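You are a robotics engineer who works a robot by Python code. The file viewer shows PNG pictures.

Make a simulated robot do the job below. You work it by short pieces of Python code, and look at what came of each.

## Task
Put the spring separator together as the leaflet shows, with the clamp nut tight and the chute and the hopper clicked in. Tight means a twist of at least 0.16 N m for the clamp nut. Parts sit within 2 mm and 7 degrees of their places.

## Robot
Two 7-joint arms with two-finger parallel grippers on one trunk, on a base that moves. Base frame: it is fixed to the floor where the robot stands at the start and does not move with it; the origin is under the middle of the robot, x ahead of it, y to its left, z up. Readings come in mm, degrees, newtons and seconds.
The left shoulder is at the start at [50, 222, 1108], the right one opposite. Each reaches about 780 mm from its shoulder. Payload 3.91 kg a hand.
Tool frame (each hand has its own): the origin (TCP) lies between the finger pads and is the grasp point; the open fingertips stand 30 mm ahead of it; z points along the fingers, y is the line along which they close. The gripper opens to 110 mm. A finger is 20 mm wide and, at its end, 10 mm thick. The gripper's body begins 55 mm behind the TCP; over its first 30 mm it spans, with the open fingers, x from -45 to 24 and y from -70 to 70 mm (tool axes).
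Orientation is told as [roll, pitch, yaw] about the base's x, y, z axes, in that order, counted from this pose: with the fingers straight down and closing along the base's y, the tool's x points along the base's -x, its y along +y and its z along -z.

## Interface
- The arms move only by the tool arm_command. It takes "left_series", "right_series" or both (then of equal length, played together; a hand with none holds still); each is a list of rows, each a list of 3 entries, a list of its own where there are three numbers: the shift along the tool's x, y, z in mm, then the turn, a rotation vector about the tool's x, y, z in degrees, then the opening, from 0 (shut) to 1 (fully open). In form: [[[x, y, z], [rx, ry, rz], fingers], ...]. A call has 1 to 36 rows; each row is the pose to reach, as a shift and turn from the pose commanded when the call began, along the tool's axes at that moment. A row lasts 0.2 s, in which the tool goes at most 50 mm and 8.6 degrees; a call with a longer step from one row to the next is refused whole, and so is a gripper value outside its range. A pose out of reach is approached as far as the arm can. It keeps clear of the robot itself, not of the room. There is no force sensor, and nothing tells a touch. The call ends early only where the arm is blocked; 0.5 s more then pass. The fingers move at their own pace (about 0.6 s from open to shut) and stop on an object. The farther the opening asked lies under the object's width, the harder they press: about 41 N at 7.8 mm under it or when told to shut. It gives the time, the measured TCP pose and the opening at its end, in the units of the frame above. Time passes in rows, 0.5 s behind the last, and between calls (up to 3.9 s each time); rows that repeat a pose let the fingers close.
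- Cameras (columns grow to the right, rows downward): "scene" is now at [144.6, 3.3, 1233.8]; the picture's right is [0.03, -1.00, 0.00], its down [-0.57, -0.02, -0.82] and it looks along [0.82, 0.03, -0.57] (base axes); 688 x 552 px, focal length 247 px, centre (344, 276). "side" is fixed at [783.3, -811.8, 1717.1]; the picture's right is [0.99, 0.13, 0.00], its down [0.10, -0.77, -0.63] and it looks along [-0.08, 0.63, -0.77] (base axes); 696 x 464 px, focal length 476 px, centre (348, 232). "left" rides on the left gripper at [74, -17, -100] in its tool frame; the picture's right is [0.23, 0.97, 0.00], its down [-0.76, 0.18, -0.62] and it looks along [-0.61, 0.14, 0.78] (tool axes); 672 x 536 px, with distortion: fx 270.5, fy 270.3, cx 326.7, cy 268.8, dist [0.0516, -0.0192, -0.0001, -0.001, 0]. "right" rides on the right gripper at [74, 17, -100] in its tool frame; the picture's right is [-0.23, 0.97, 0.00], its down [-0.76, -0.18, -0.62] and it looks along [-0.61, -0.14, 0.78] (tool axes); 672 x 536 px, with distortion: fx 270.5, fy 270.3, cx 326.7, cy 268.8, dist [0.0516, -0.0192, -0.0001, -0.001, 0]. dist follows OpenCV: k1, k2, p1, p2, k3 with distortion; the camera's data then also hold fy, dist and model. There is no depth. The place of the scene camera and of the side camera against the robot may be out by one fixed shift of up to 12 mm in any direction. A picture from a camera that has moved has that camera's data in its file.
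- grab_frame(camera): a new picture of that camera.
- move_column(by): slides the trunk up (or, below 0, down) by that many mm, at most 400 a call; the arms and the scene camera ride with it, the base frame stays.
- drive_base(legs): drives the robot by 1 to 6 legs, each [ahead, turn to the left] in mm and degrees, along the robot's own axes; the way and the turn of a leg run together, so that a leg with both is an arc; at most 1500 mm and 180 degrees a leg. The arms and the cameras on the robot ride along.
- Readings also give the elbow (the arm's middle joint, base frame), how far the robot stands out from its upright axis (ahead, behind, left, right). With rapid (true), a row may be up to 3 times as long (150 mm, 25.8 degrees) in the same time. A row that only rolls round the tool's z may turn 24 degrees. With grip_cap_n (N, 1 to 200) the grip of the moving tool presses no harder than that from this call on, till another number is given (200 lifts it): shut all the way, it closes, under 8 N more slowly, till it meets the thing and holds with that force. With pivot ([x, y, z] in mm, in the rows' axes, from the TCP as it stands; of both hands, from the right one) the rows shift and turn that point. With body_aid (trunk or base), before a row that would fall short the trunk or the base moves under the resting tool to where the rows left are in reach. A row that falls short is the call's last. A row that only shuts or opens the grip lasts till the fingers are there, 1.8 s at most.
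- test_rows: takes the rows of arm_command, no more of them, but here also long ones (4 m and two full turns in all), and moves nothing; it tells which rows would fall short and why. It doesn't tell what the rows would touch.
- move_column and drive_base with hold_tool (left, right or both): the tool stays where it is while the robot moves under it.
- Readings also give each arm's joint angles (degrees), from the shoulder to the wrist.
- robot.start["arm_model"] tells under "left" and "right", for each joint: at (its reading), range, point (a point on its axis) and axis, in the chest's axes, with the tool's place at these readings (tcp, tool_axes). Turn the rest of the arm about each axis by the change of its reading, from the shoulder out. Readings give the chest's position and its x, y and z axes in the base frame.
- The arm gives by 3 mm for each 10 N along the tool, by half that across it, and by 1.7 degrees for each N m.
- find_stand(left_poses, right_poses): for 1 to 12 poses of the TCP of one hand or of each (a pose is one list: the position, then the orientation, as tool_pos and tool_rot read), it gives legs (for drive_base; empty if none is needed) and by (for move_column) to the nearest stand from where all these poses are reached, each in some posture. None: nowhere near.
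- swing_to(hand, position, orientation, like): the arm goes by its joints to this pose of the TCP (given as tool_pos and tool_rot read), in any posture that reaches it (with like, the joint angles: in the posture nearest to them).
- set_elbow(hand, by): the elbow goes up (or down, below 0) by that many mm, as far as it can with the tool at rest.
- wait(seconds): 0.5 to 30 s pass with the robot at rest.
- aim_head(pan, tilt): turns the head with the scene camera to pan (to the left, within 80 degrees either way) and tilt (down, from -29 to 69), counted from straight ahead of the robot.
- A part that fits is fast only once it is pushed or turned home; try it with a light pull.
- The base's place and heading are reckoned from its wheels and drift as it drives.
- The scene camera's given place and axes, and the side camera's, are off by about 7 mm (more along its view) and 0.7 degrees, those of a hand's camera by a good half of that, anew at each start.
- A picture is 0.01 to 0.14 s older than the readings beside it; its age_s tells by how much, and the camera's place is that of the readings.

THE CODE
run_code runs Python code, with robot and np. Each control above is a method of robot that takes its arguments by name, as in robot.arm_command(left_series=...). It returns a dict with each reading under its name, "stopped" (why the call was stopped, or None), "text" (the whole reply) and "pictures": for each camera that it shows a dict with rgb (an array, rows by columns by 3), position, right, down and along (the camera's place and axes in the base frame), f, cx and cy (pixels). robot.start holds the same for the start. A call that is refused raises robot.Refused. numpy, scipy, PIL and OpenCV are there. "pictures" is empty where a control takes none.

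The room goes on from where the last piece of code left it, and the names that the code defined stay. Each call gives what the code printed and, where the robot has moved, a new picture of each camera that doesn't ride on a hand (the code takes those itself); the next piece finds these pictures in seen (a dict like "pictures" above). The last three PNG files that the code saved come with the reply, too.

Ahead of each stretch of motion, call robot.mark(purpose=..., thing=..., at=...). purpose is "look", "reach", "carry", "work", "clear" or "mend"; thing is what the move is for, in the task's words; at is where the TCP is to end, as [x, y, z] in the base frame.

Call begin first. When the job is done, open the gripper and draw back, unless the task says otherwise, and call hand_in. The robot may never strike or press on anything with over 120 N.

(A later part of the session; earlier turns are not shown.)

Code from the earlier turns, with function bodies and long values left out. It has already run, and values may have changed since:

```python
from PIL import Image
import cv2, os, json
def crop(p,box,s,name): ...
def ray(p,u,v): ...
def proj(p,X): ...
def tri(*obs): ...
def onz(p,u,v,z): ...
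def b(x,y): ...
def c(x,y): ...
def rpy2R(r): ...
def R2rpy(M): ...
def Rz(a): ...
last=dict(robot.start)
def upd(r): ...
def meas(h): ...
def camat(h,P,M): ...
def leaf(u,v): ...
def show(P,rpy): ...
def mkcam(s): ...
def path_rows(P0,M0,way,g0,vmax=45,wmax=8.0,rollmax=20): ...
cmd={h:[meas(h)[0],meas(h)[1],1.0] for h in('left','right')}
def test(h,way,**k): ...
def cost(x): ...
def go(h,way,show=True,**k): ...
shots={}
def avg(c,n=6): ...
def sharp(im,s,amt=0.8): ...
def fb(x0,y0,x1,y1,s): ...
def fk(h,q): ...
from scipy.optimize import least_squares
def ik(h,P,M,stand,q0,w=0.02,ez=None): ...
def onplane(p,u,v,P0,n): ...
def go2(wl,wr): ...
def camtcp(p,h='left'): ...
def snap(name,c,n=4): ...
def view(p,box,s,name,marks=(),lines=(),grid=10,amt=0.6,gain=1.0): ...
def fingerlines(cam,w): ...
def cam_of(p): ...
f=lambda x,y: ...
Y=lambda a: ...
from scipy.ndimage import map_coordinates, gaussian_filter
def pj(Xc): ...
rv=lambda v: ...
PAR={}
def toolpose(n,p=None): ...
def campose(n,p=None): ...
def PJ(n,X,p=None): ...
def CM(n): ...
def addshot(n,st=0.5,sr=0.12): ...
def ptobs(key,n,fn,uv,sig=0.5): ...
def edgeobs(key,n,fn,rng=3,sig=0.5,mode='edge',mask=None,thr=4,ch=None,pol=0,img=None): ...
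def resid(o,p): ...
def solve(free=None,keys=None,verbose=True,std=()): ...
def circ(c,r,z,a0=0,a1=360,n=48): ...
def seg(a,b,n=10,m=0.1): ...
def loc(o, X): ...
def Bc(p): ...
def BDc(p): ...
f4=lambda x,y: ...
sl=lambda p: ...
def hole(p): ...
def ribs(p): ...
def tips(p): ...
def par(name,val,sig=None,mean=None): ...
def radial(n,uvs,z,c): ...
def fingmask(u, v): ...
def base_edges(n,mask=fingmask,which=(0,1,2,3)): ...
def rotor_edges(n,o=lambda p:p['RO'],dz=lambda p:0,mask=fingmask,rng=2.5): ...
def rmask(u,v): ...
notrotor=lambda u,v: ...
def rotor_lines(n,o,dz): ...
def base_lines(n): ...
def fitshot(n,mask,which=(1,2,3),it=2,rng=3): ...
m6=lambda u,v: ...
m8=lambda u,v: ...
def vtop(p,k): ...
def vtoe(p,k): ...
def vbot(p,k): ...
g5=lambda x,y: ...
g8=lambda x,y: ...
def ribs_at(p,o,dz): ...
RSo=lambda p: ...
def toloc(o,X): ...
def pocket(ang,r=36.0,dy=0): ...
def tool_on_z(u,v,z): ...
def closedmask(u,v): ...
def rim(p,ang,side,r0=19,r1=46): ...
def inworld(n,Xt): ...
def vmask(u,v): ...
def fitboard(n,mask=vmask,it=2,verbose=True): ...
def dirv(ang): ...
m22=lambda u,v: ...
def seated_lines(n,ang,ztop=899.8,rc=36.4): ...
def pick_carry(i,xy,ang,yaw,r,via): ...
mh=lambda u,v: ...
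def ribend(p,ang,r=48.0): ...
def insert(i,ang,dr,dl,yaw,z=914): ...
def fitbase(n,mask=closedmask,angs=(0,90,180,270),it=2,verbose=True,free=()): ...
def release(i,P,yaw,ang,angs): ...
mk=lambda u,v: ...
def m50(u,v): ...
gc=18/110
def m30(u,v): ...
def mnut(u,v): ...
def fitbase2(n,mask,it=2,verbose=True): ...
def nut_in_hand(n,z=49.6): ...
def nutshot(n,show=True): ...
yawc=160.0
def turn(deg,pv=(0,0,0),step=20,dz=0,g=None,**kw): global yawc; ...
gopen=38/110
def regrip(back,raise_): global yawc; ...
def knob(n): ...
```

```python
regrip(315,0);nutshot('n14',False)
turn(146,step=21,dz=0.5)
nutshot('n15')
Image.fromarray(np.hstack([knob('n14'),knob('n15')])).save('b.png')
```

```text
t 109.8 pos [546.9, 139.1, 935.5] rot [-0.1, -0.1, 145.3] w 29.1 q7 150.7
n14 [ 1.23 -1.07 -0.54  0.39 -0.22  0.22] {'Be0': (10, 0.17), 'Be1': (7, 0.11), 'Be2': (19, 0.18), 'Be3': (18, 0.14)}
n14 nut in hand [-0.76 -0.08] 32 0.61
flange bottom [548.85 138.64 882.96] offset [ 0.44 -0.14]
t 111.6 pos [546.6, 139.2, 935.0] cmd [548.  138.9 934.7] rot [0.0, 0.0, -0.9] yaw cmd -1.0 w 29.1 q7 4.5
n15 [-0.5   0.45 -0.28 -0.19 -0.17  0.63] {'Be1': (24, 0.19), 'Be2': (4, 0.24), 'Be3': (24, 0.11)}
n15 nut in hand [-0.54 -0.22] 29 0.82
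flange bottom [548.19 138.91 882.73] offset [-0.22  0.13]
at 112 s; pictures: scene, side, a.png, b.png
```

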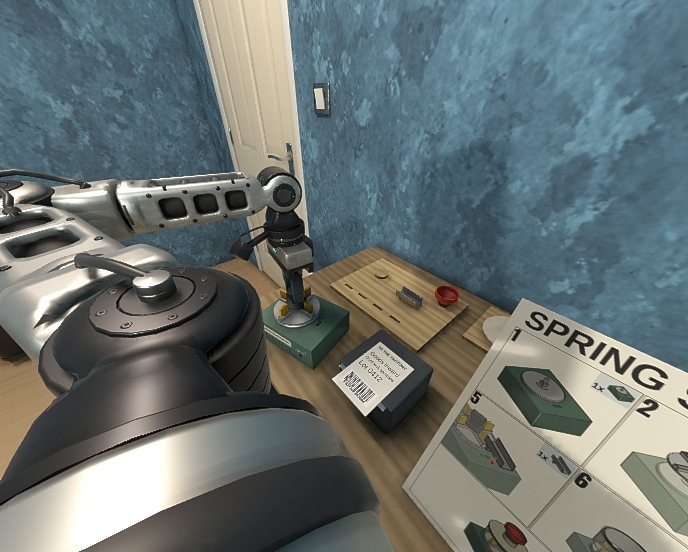

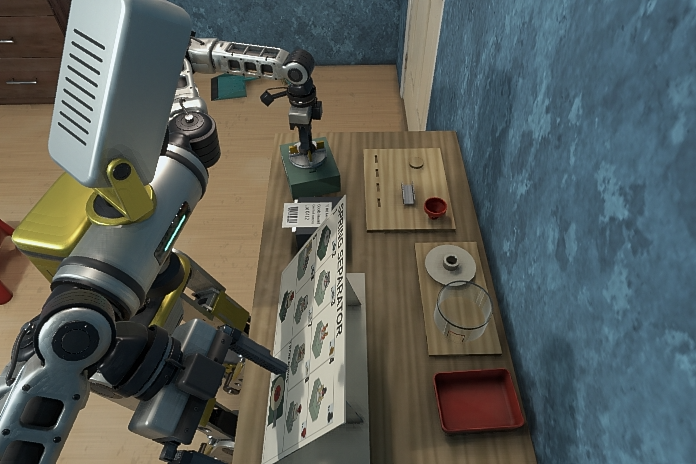

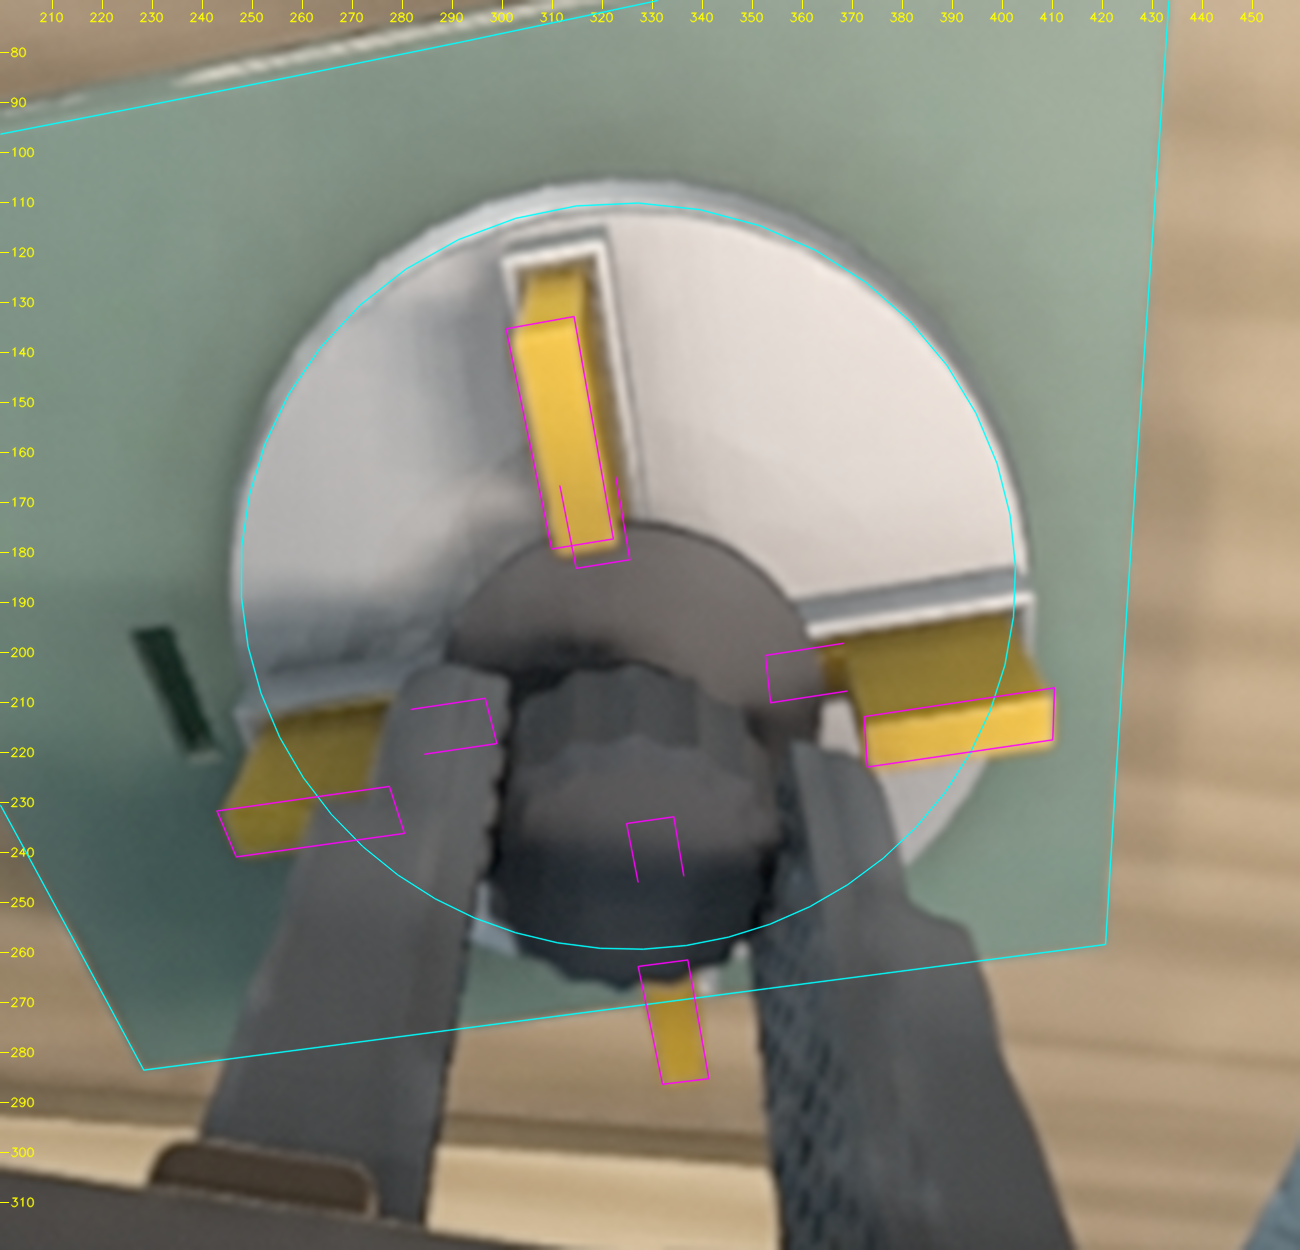

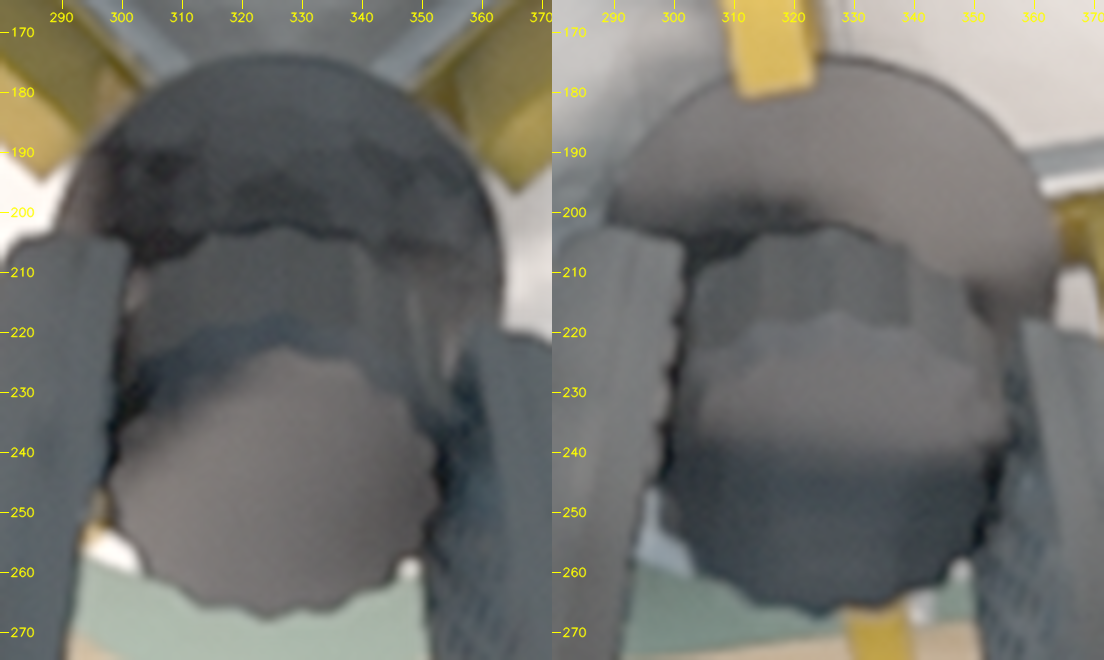

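```python
turn(79,step=16,dz=0.25)
nutshot('n16')
Image.fromarray(np.hstack([knob('n15'),knob('n16')])).save('b.png')
```

```text
t 113.0 pos [548.0, 139.0, 934.7] cmd [548.  138.9 934.4] rot [-0.1, 0.0, -80.1] yaw cmd -80.0 w 29.1 q7 -74.5
n16 [ 0.94  0.39 -0.93 -0.01 -0.04  0.03] {'Be0': (21, 0.1), 'Be2': (16, 0.09)}
n16 nut in hand [-0.65 -0.19] 30 0.17
flange bottom [548.89 138.57 881.82] offset [ 0.48 -0.22]
at 113 s; pictures: scene, side, a.png, b.png
```

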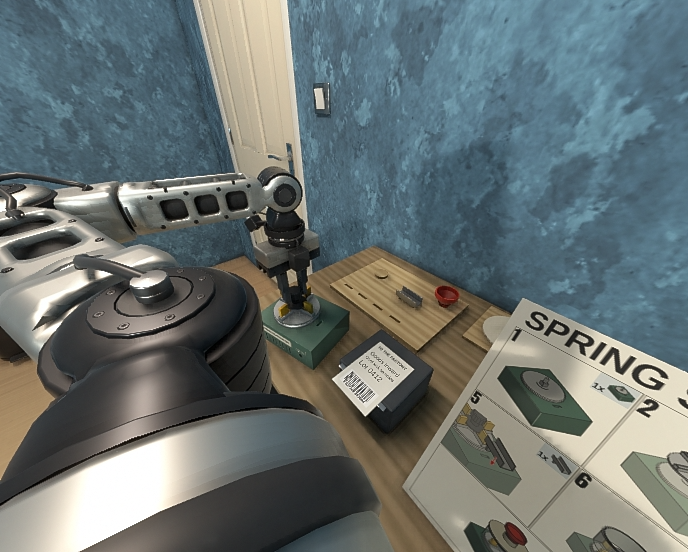

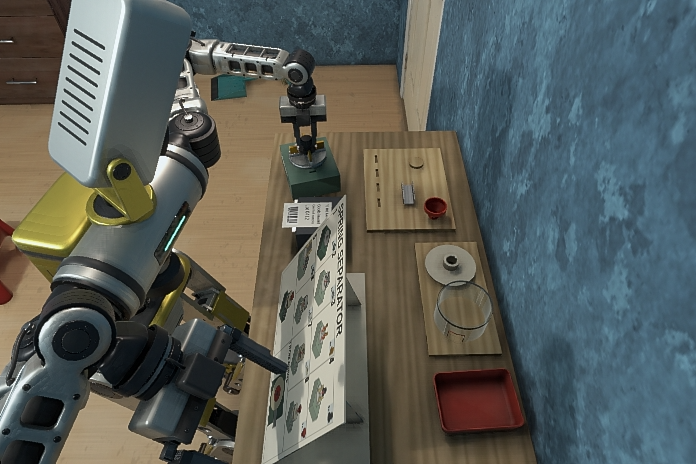

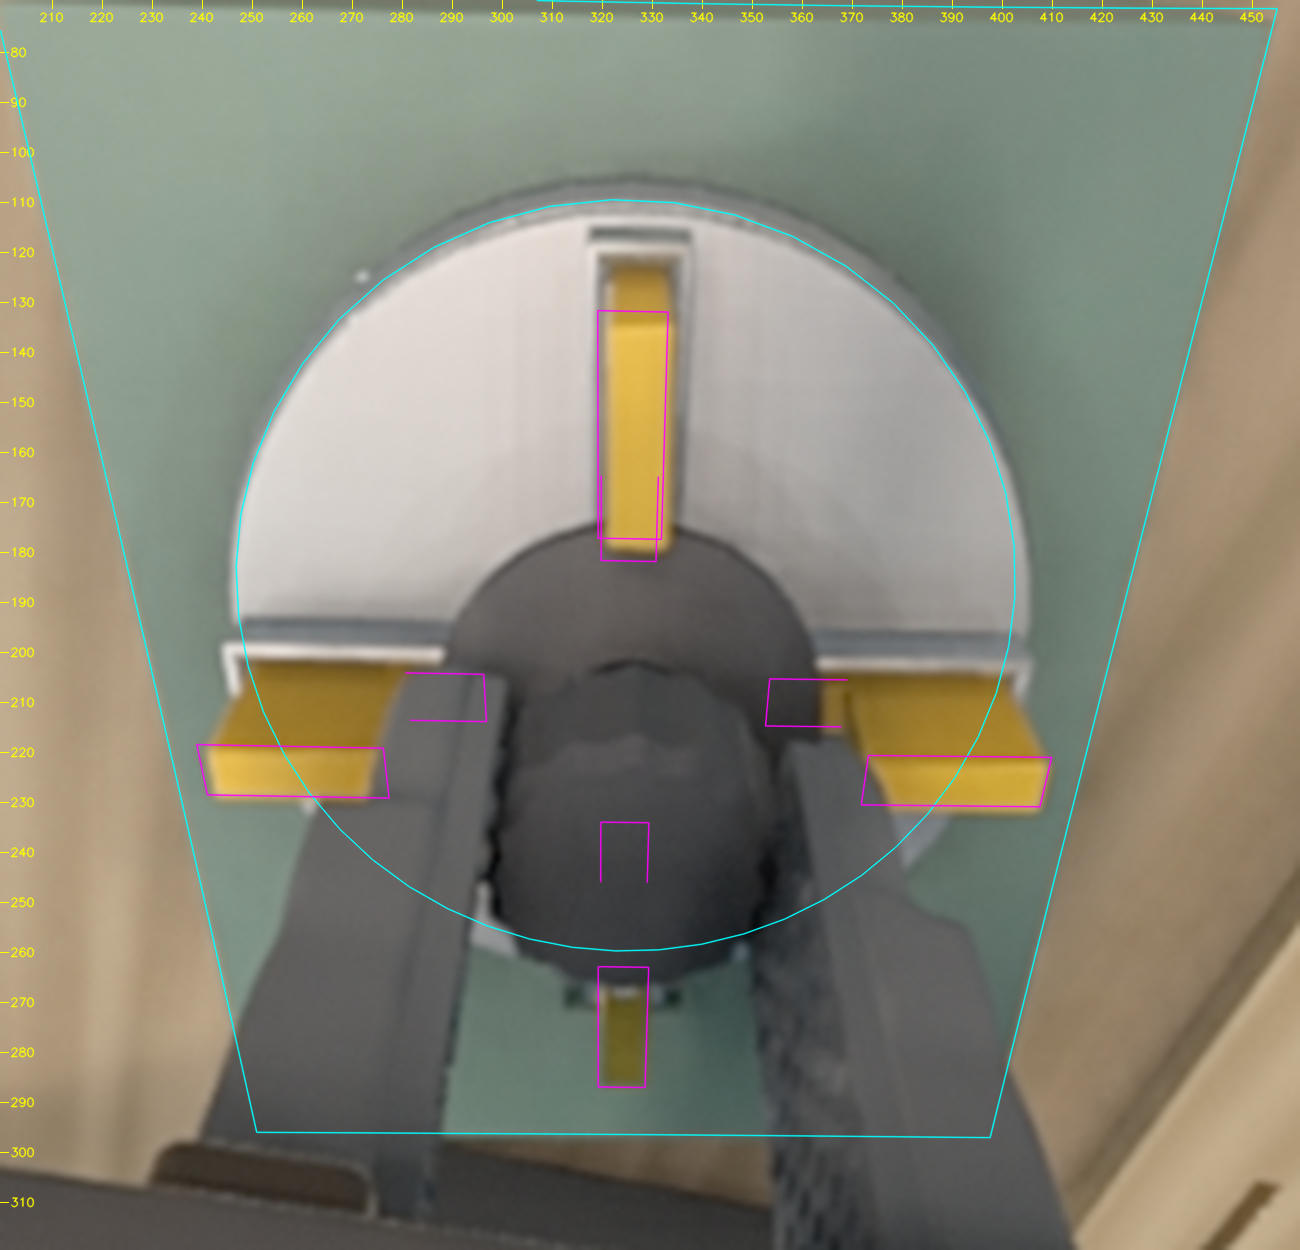

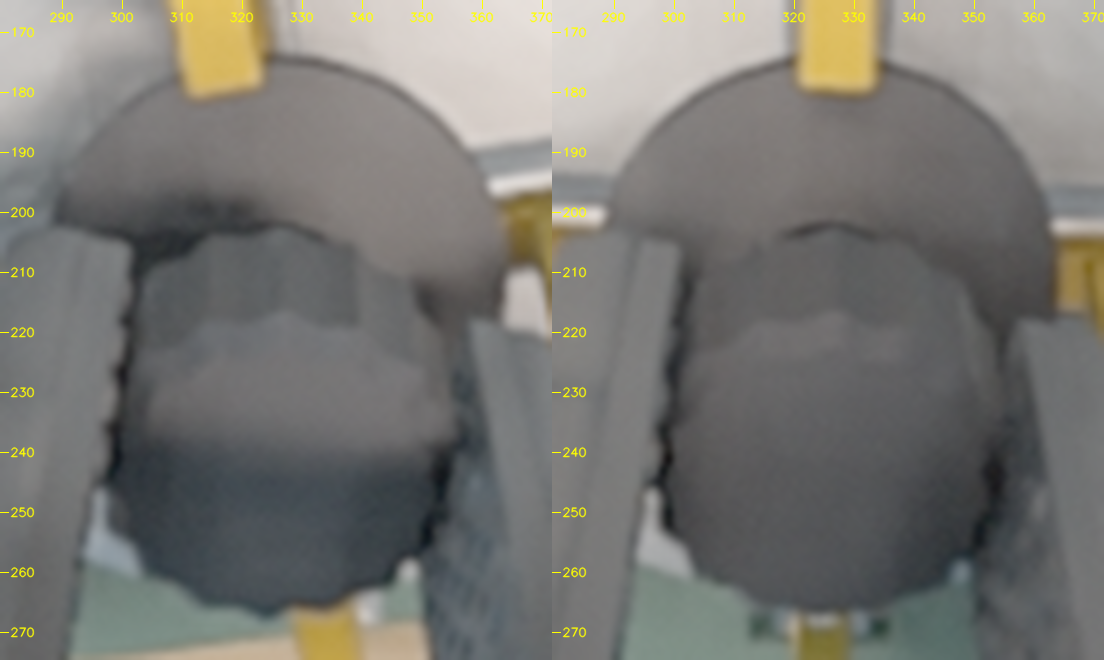

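```python
turn(94,step=16,dz=0.25)
nutshot('n17')
Image.fromarray(np.hstack([knob('n13'),knob('n17')])).save('b.png')
```

```text
t 115.1 pos [548.1, 138.8, 934.4] cmd [548.  138.9 934.2] rot [-0.1, 0.1, -174.2] yaw cmd -174.0 w 29.1 q7 -168.6
n17 [ 2.12  0.52 -0.47  0.05 -0.06 -0.21] {'Be0': (5, 0.05), 'Be1': (19, 0.12), 'Be3': (24, 0.13)}
n17 nut in hand [-0.76 -0.2 ] 28 0.58
flange bottom [549.39 139.55 882.03] offset [0.98 0.76]
at 115 s; pictures: scene, side, a.png, b.png
```

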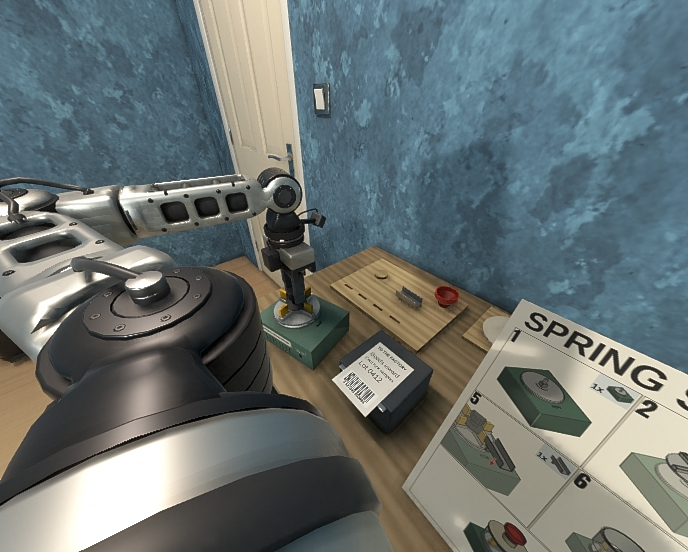

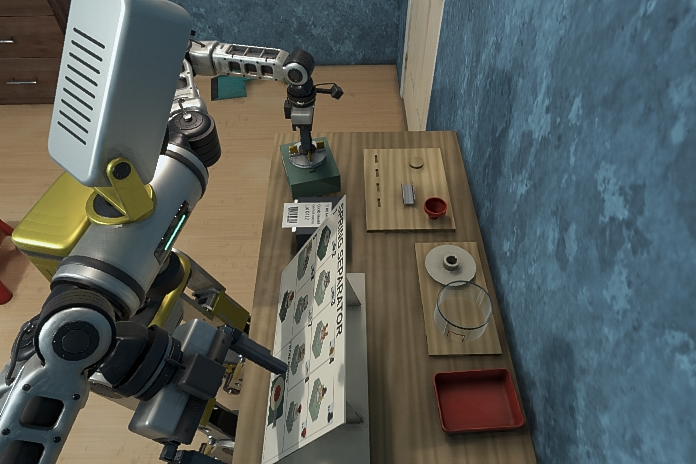

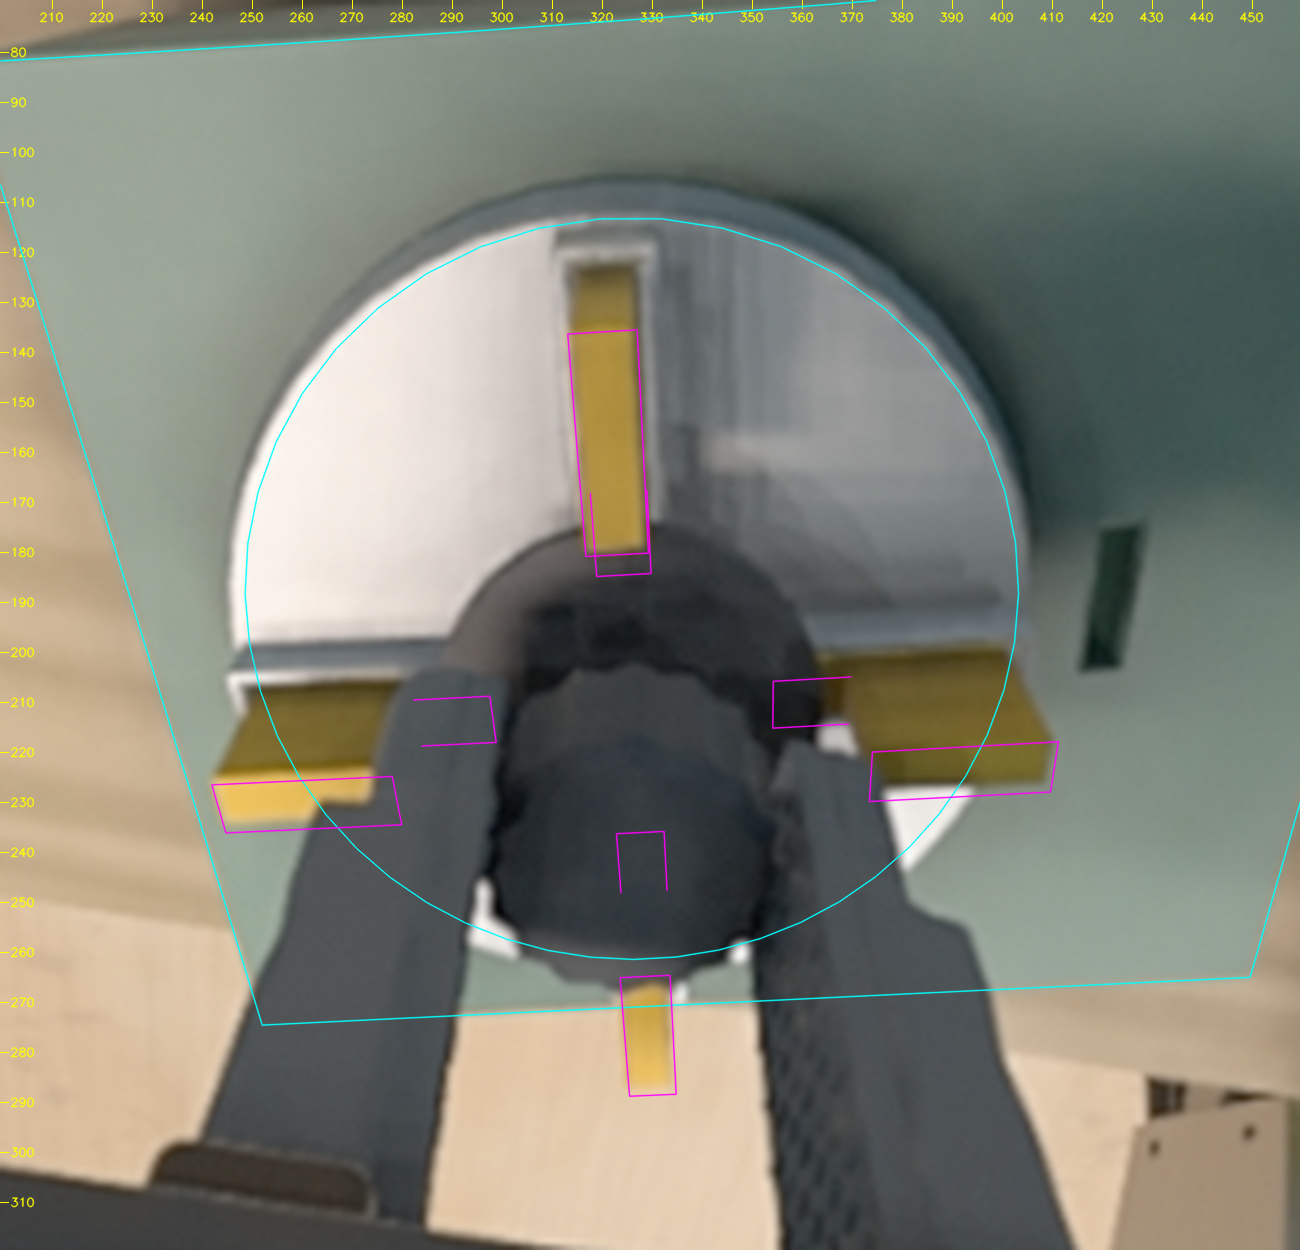

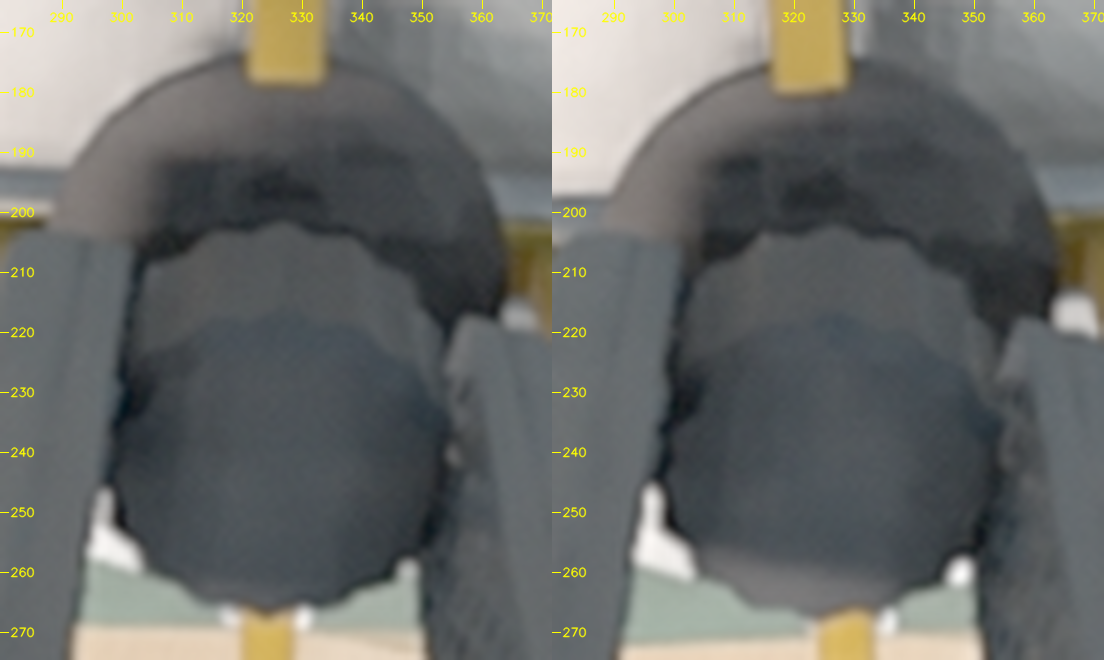

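```python
def phase(n):
    im=shots[n]['img'].mean(2);out=[]
    for (z,r0,a0,a1) in((13.9,13.4,135,225),(13.9,13.2,-45,45),(33.0,14.4,-34,56)):
        ang=np.linspace(a0,a1,120);best=None
        for dr in np.arange(-1.0,1.01,0.25):
            uv=PJ('tool',circ([-0.2,-0.2],r0+dr,z,a0,a1,120))
            s=np.log(map_coordinates(im,[uv[:,1],uv[:,0]],order=1)+5)
            A=np.stack([np.cos(np.radians(16*ang)),np.sin(np.radians(16*ang))]+[((ang-ang.mean())/45)**k for k in range(4)],1)
            co,*_=np.linalg.lstsq(A,s,rcond=None);res=np.std(s-A@co);sc=np.hypot(*co[:2])/(res+0.004)
            if best is None or sc>best[0]: best=(sc,np.degrees(np.arctan2(co[1],co[0]))/16%11.25)
        out.append((round(best[1],1),round(best[0],1)))
    return out
for n in('n7','n8','n9','n10','n11','n12','n13','n14','n15','n16','n17'): print(n,phase(n))
```

```text
n7 [(np.float64(1.7), np.float64(3.2)), (np.float64(0.9), np.float64(0.4)), (np.float64(6.1), np.float64(1.5))]
n8 [(np.float64(1.5), np.float64(3.0)), (np.float64(0.1), np.float64(1.0)), (np.float64(0.4), np.float64(1.1))]
n9 [(np.float64(1.4), np.float64(3.3)), (np.float64(9.2), np.float64(0.9)), (np.float64(2.7), np.float64(1.3))]
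n10 [(np.float64(1.8), np.float64(2.9)), (np.float64(2.5), np.float64(1.1)), (np.float64(8.9), np.float64(1.4))]
n11 [(np.float64(1.3), np.float64(2.8)), (np.float64(9.1), np.float64(0.8)), (np.float64(3.4), np.float64(1.0))]
n12 [(np.float64(1.7), np.float64(2.5)), (np.float64(3.5), np.float64(1.0)), (np.float64(8.6), np.float64(1.2))]
n13 [(np.float64(1.3), np.float64(3.0)), (np.float64(9.2), np.float64(0.9)), (np.float64(2.6), np.float64(1.4))]
n14 [(np.float64(1.7), np.float64(3.4)), (np.float64(3.7), np.float64(1.2)), (np.float64(9.2), np.float64(1.1))]
n15 [(np.float64(1.5), np.float64(4.5)), (np.float64(10.7), np.float64(1.6)), (np.float64(0.6), np.float64(1.1))]
n16 [(np.float64(0.0), np.float64(1.5)), (np.float64(7.9), np.float64(1.6)), (np.float64(9.3), np.float64(1.2))]
n17 [(np.float64(2.0), np.float64(2.2)), (np.float64(8.4), np.float64(0.6)), (np.float64(2.3), np.float64(1.3))]
at 115 s; pictures: none, as the robot has not moved
```

```python
regrip(270,0.3);k=18
def quiet(n):
    snap(n,'left');addshot(n,1.5,0.6);fitbase2(n,mnut,verbose=False);ph=phase(n)[0]
    print(n,'yaw',yawc,'phase',ph,'d',PAR['d_'+n].round(1));return ph,PAR['d_'+n][5]
ph0,_=quiet(f'n{k}');k0=k
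for i in range(6):
    turn(28,step=14,dz=0.08);k+=1
    ph,dy=quiet(f'n{k}')
    dph=(ph[0]-1.6+5.625)%11.25-5.625
    if (abs(dph)>1.8 and ph[1]>1.6) or abs(dy)>1.0: break
Image.fromarray(np.hstack([knob(f'n{k-1}'),knob(f'n{k}')])).save('b.png')
view(shots[f'n{k}'],(150,20,500,320),3.5,'a.png',lines=base_lines(f'n{k}')+sum([seated_lines(f'n{k}',a) for a in(0,90,180,270)],[]),grid=20,gain=1.5)
```

```text
t 119.9 pos [548.3, 138.3, 936.0] rot [0.0, -0.2, 96.0] w 29.1 q7 101.5
n18 yaw 96.0 phase (np.float64(3.8), np.float64(1.2)) d [ 0.4  0.2  0.7  0.3 -0.  -0.1]
t 120.7 pos [548.3, 138.4, 935.9] cmd [548.  138.9 934.4] rot [0.2, 0.1, 68.3] yaw cmd 68.0 w 29.1 q7 73.8
n19 yaw 68.0 phase (np.float64(4.4), np.float64(0.9)) d [ 1.2 -1.   1.2  0.2  0.3  0.6]
t 121.5 pos [548.1, 138.4, 935.8] cmd [548.  138.9 934.3] rot [0.1, -0.1, 40.1] yaw cmd 40.0 w 29.1 q7 45.7
n20 yaw 40.0 phase (np.float64(3.5), np.float64(1.2)) d [ 0.7 -0.7  1.3  0.2  0.2  0.8]
t 122.4 pos [548.1, 138.4, 935.7] cmd [548.  138.9 934.3] rot [0.2, -0.2, 11.8] yaw cmd 12.0 w 29.1 q7 17.3
n21 yaw 12.0 phase (np.float64(3.2), np.float64(2.1)) d [-0.7 -0.1  1.4  0.1 -0.3 -0.1]
t 123.1 pos [548.0, 138.5, 935.6] cmd [548.  138.9 934.2] rot [0.1, -0.1, -16.0] yaw cmd -16.0 w 29.1 q7 -10.5
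n22 yaw -16.0 phase (np.float64(3.7), np.float64(1.4)) d [-0.6  0.6  1.2  0.  -0.3  0.4]
t 124.0 pos [548.1, 138.6, 935.5] cmd [548.  138.9 934.1] rot [0.3, -0.1, -44.2] yaw cmd -44.0 w 29.1 q7 -38.8
n23 yaw -44.0 phase (np.float64(3.2), np.float64(1.0)) d [ 0.2  1.3  0.8 -0.1 -0.2  0.1]
t 124.8 pos [547.7, 139.3, 936.2] cmd [548.  138.9 934. ] rot [0.2, 0.2, -71.7] yaw cmd -72.0 w 28.0 q7 -66.2
n24 yaw -72.0 phase (np.float64(0.8), np.float64(1.9)) d [ 0.7  0.3 -0.   0.1 -0.2  0.5]
at 125 s; pictures: scene, side, b.png, a.png
```

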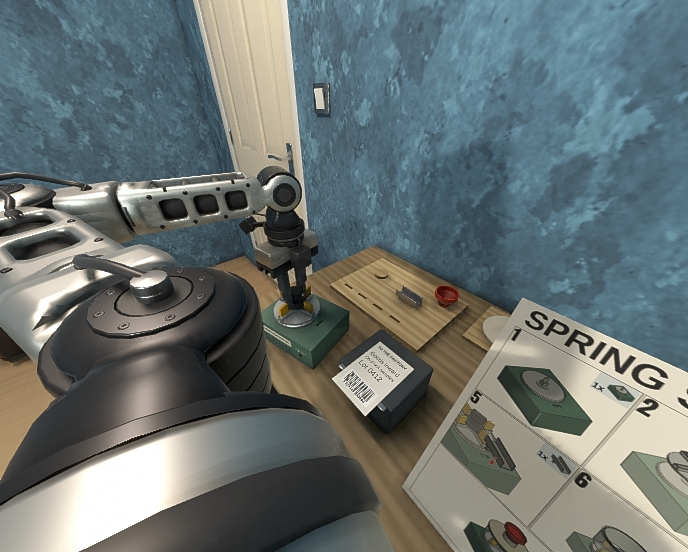

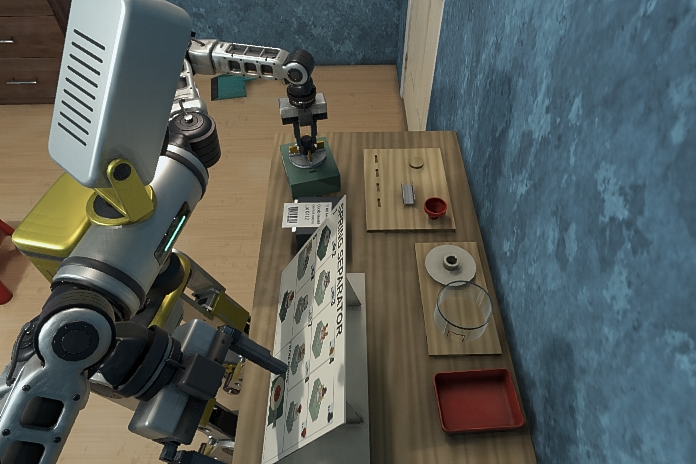

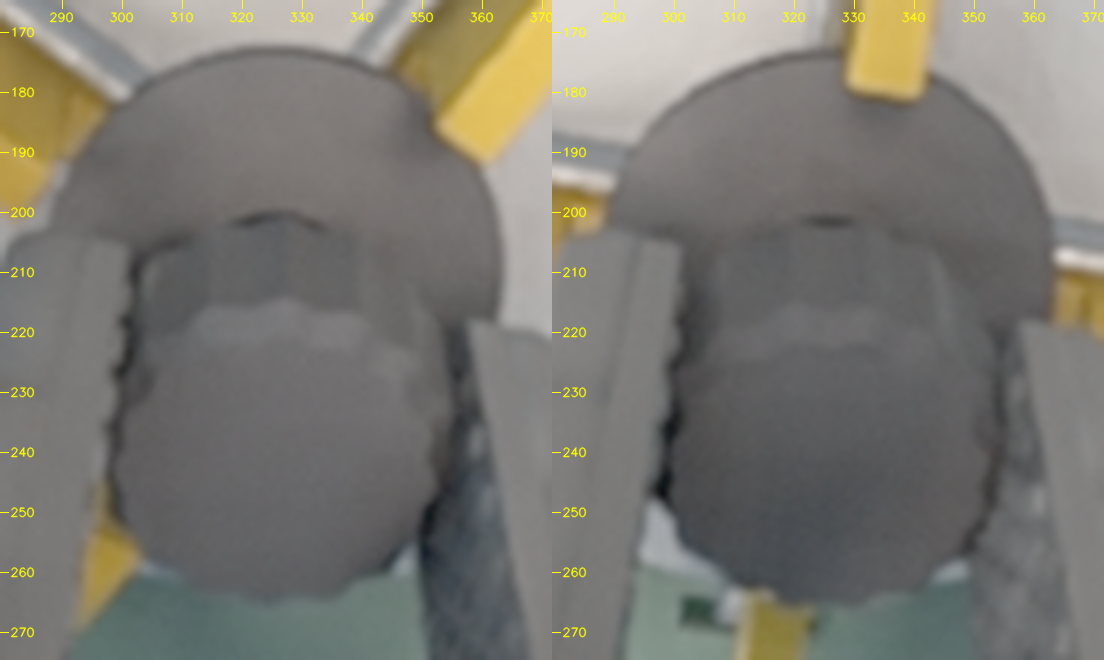

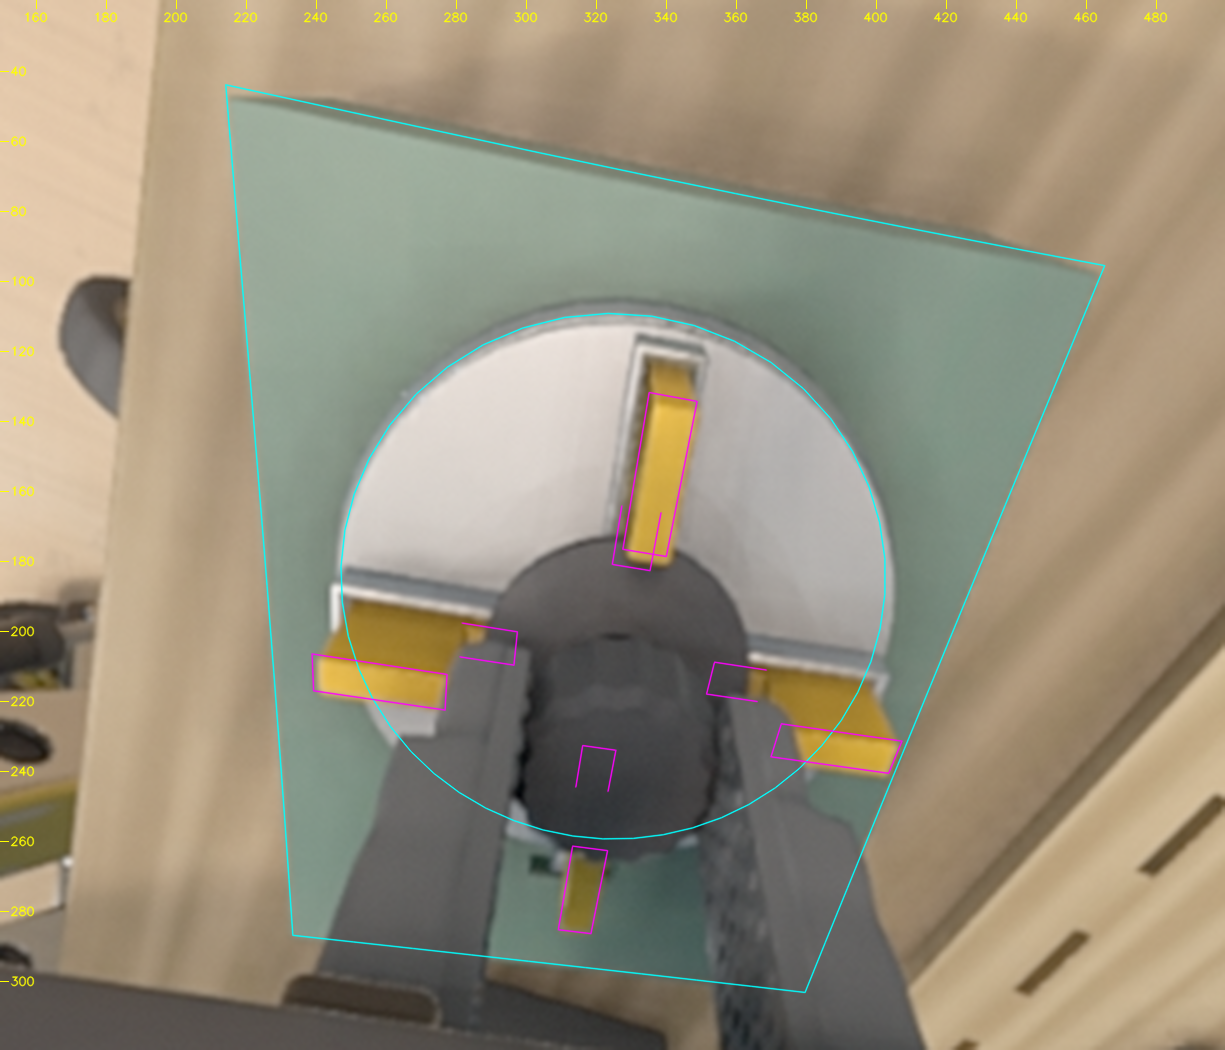

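```python
turn(28,step=10,dz=0.0);k+=1;quiet(f'n{k}')
def knobbig(n): return view(shots[n],(290,190,364,275),8,None,grid=10,gain=1.0,amt=1.0)
def stretch(z):
    g_=z.astype(np.float32);lo,hi=np.percentile(g_[150:550,120:480],[1,97]);return np.clip((g_-lo)/(hi-lo)*220,0,255).astype(np.uint8)
Image.fromarray(np.hstack([stretch(knobbig(f'n{j}')) for j in(k-2,k-1,k)])).save('b.png')
```

```text
t 125.7 pos [547.9, 139.1, 935.7] cmd [548.  138.9 934. ] rot [0.0, -0.1, -99.5] yaw cmd -100.0 w 28.4 q7 -94.1
n25 yaw -100.0 phase (np.float64(1.0), np.float64(1.6)) d [ 0.6  0.7 -0.3  0.1 -0.2  1.1]
at 126 s; pictures: scene, side, b.png
```

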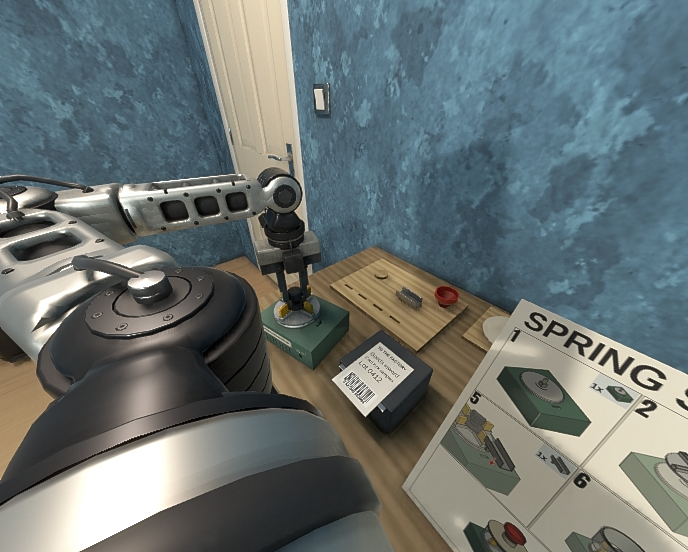

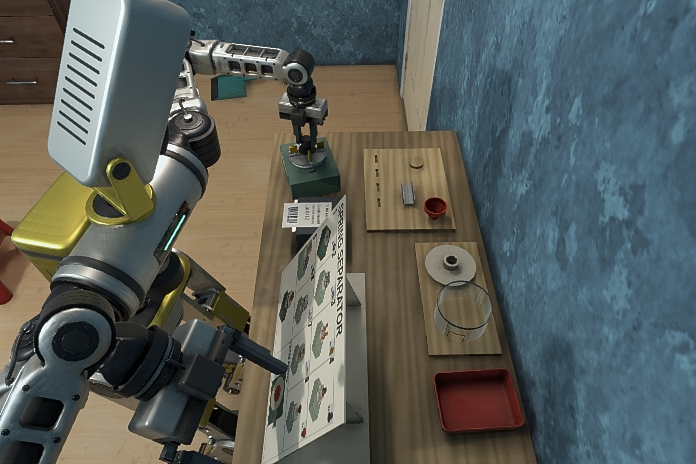

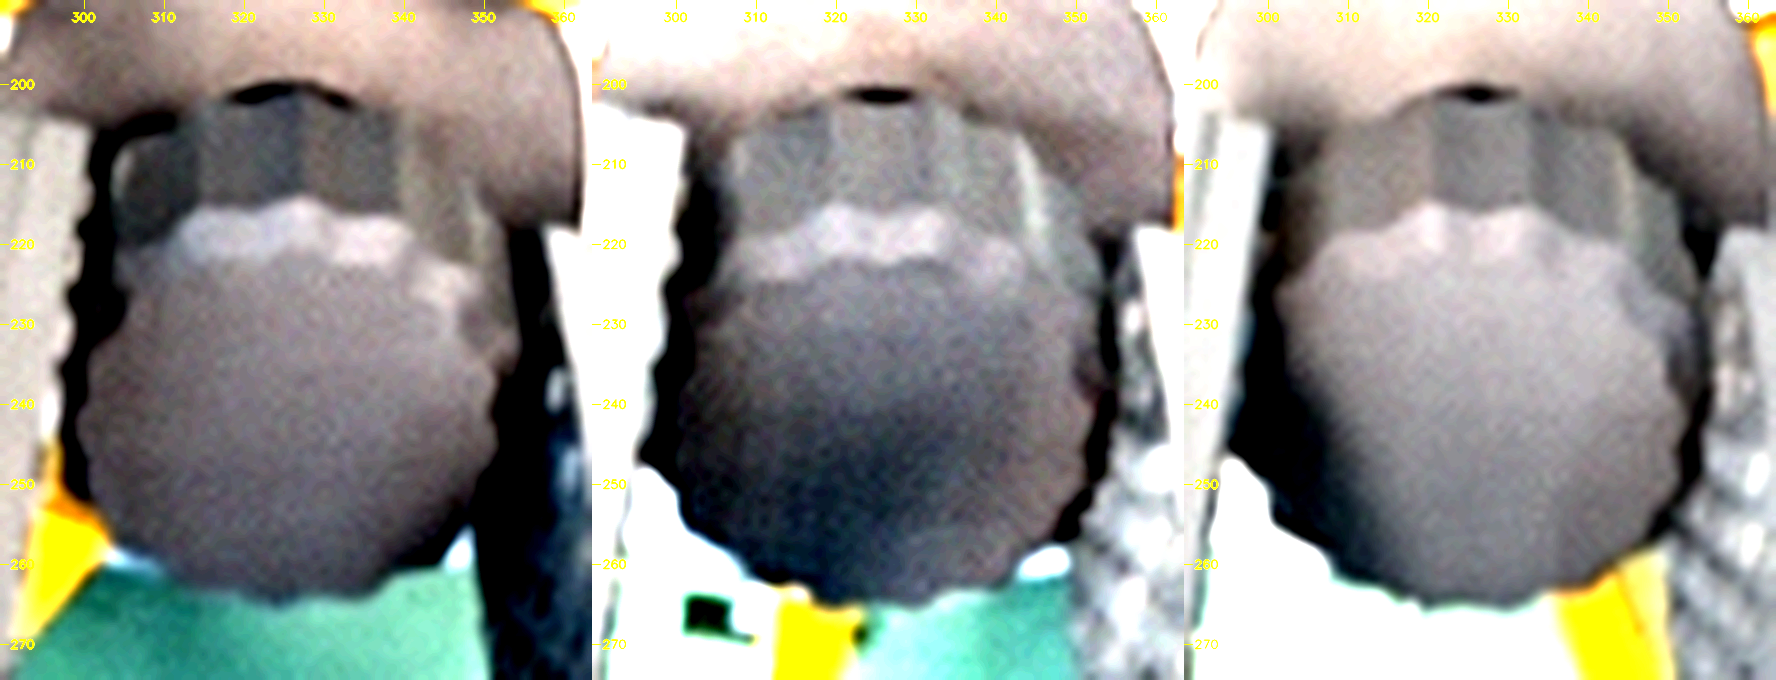

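```python
turn(11,step=5.5);k+=1;quiet(f'n{k}')
Image.fromarray(np.hstack([stretch(knobbig(f'n{j}')) for j in(k-1,k)])).save('b.png')
```

```text
t 126.4 pos [547.9, 139.4, 935.7] cmd [548.  138.9 934. ] rot [-0.1, 0.0, -110.3] yaw cmd -111.0 w 28.2 q7 -104.8
n26 yaw -111.0 phase (np.float64(2.0), np.float64(2.7)) d [ 0.6  1.2 -0.2 -0.  -0.2  1. ]
at 126 s; pictures: scene, side, b.png
```

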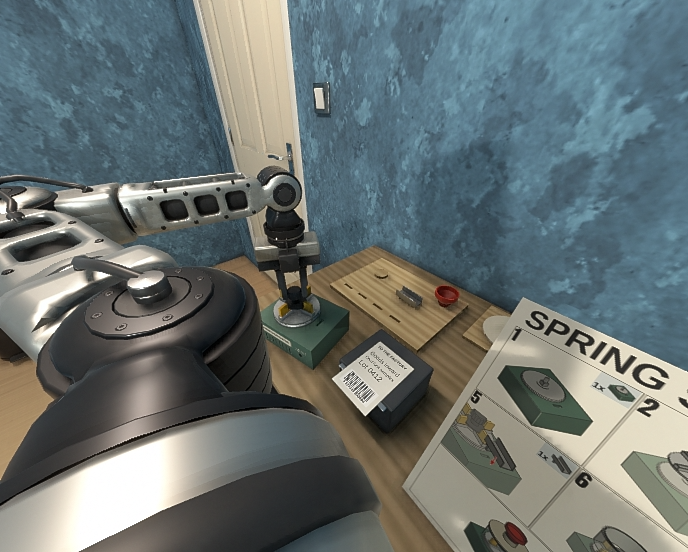

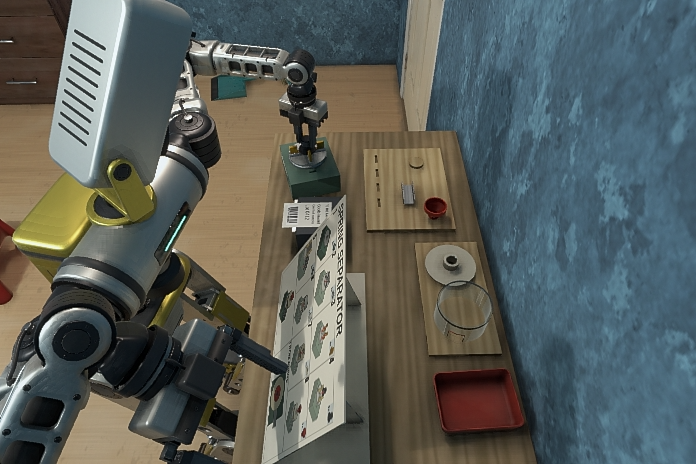

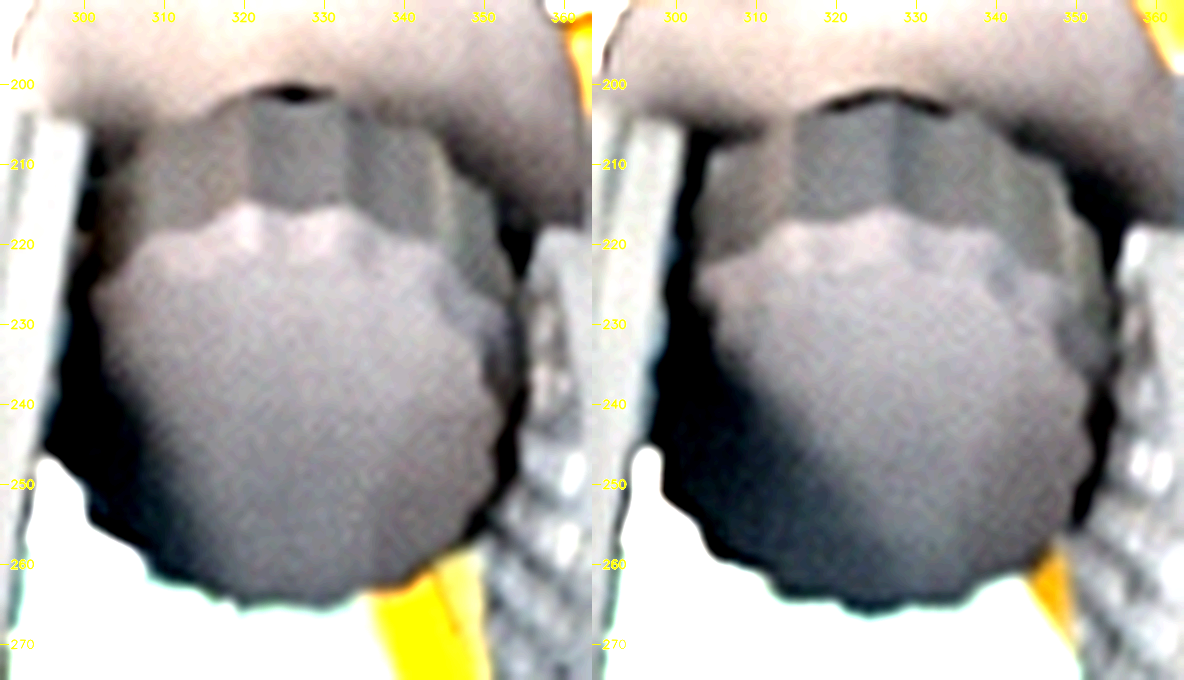

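```python
robot.mark(purpose='clear',thing='clamp nut',at=[548,139,975])
P,M,_=cmd['left']
go('left',[(P,M,gopen)],grip_cap_n=200)
k+=1;quiet(f'n{k}')
print(PAR['d_n26'].round(2),PAR['d_n27'].round(2),shots['n26']['q'],shots['n27']['q'])
# direct image registration of the far surroundings
def gray(n): return cv2.cvtColor(shots[n]['img'].astype(np.uint8),cv2.COLOR_RGB2GRAY)
g0_,g1_=gray('n26'),gray('n27')
mk_=np.zeros_like(g0_);mk_[10:290,10:660]=255;mk_[190:,220:440]=0;cv2.circle(mk_,(326,210),48,0,-1)
pts0=cv2.goodFeaturesToTrack(g0_,150,0.01,8,mask=mk_);pts1,st,er=cv2.calcOpticalFlowPyrLK(g0_,g1_,pts0,None,winSize=(15,15))
ok=st.ravel()==1;A_=pts0[ok,0];B__=pts1[ok,0]
cm=CM('n26');X=[]
for u,v_ in A_:
    Xb=onz(cm,u,v_,858.2);l=toloc(PAR['B'],Xb)[0]
    X.append(onz(cm,u,v_,875) if np.hypot(*l[:2])<55 else (Xb if (-68<l[0]<68 and -98<l[1]<68) else onz(cm,u,v_,803)))
X=np.array(X);inside=X[:,0]>470;X,A_,B__=X[inside],A_[inside],B__[inside]
def f_(d):
    p=dict(PAR);p['d_n26']=PAR['d_n26']+d;return ((PJ('n26',X,p)-PJ('n26',X))-(B__-A_)).ravel()
s=least_squares(f_,np.zeros(6),loss='soft_l1',f_scale=0.15);print(len(X),'pose change on release',s.x.round(2),'torque',-s.x[5]/1.7)
```

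```text
left t 127.1 pos [547.7 139.1 935.7] err [-0.3  0.2  1.7] rot [0.0, 0.0, -110.7] rerr [0.  0.  0.3] w 38.4 q [87.0, 124.5, -86.1, 124.9, 92.2, -90.2, -105.2] elbow [258.3, 147.7, 1123.1]
n27 yaw -111.0 phase (np.float64(0.4), np.float64(2.5)) d [ 0.4  0.8 -0.3  0.  -0.3  0.2]
[ 0.64  1.15 -0.21 -0.   -0.23  1.01] [ 0.45  0.81 -0.25  0.03 -0.25  0.22] [87.0, 124.5, -86.1, 124.8, 92.2, -90.2, -104.8] [87.0, 124.5, -86.1, 124.9, 92.2, -90.2, -105.2]
65 pose change on release [-0.26 -0.18  0.06 -0.05 -0.03 -0.81] torque 0.4778831916035047
at 127 s; pictures: scene, side
```

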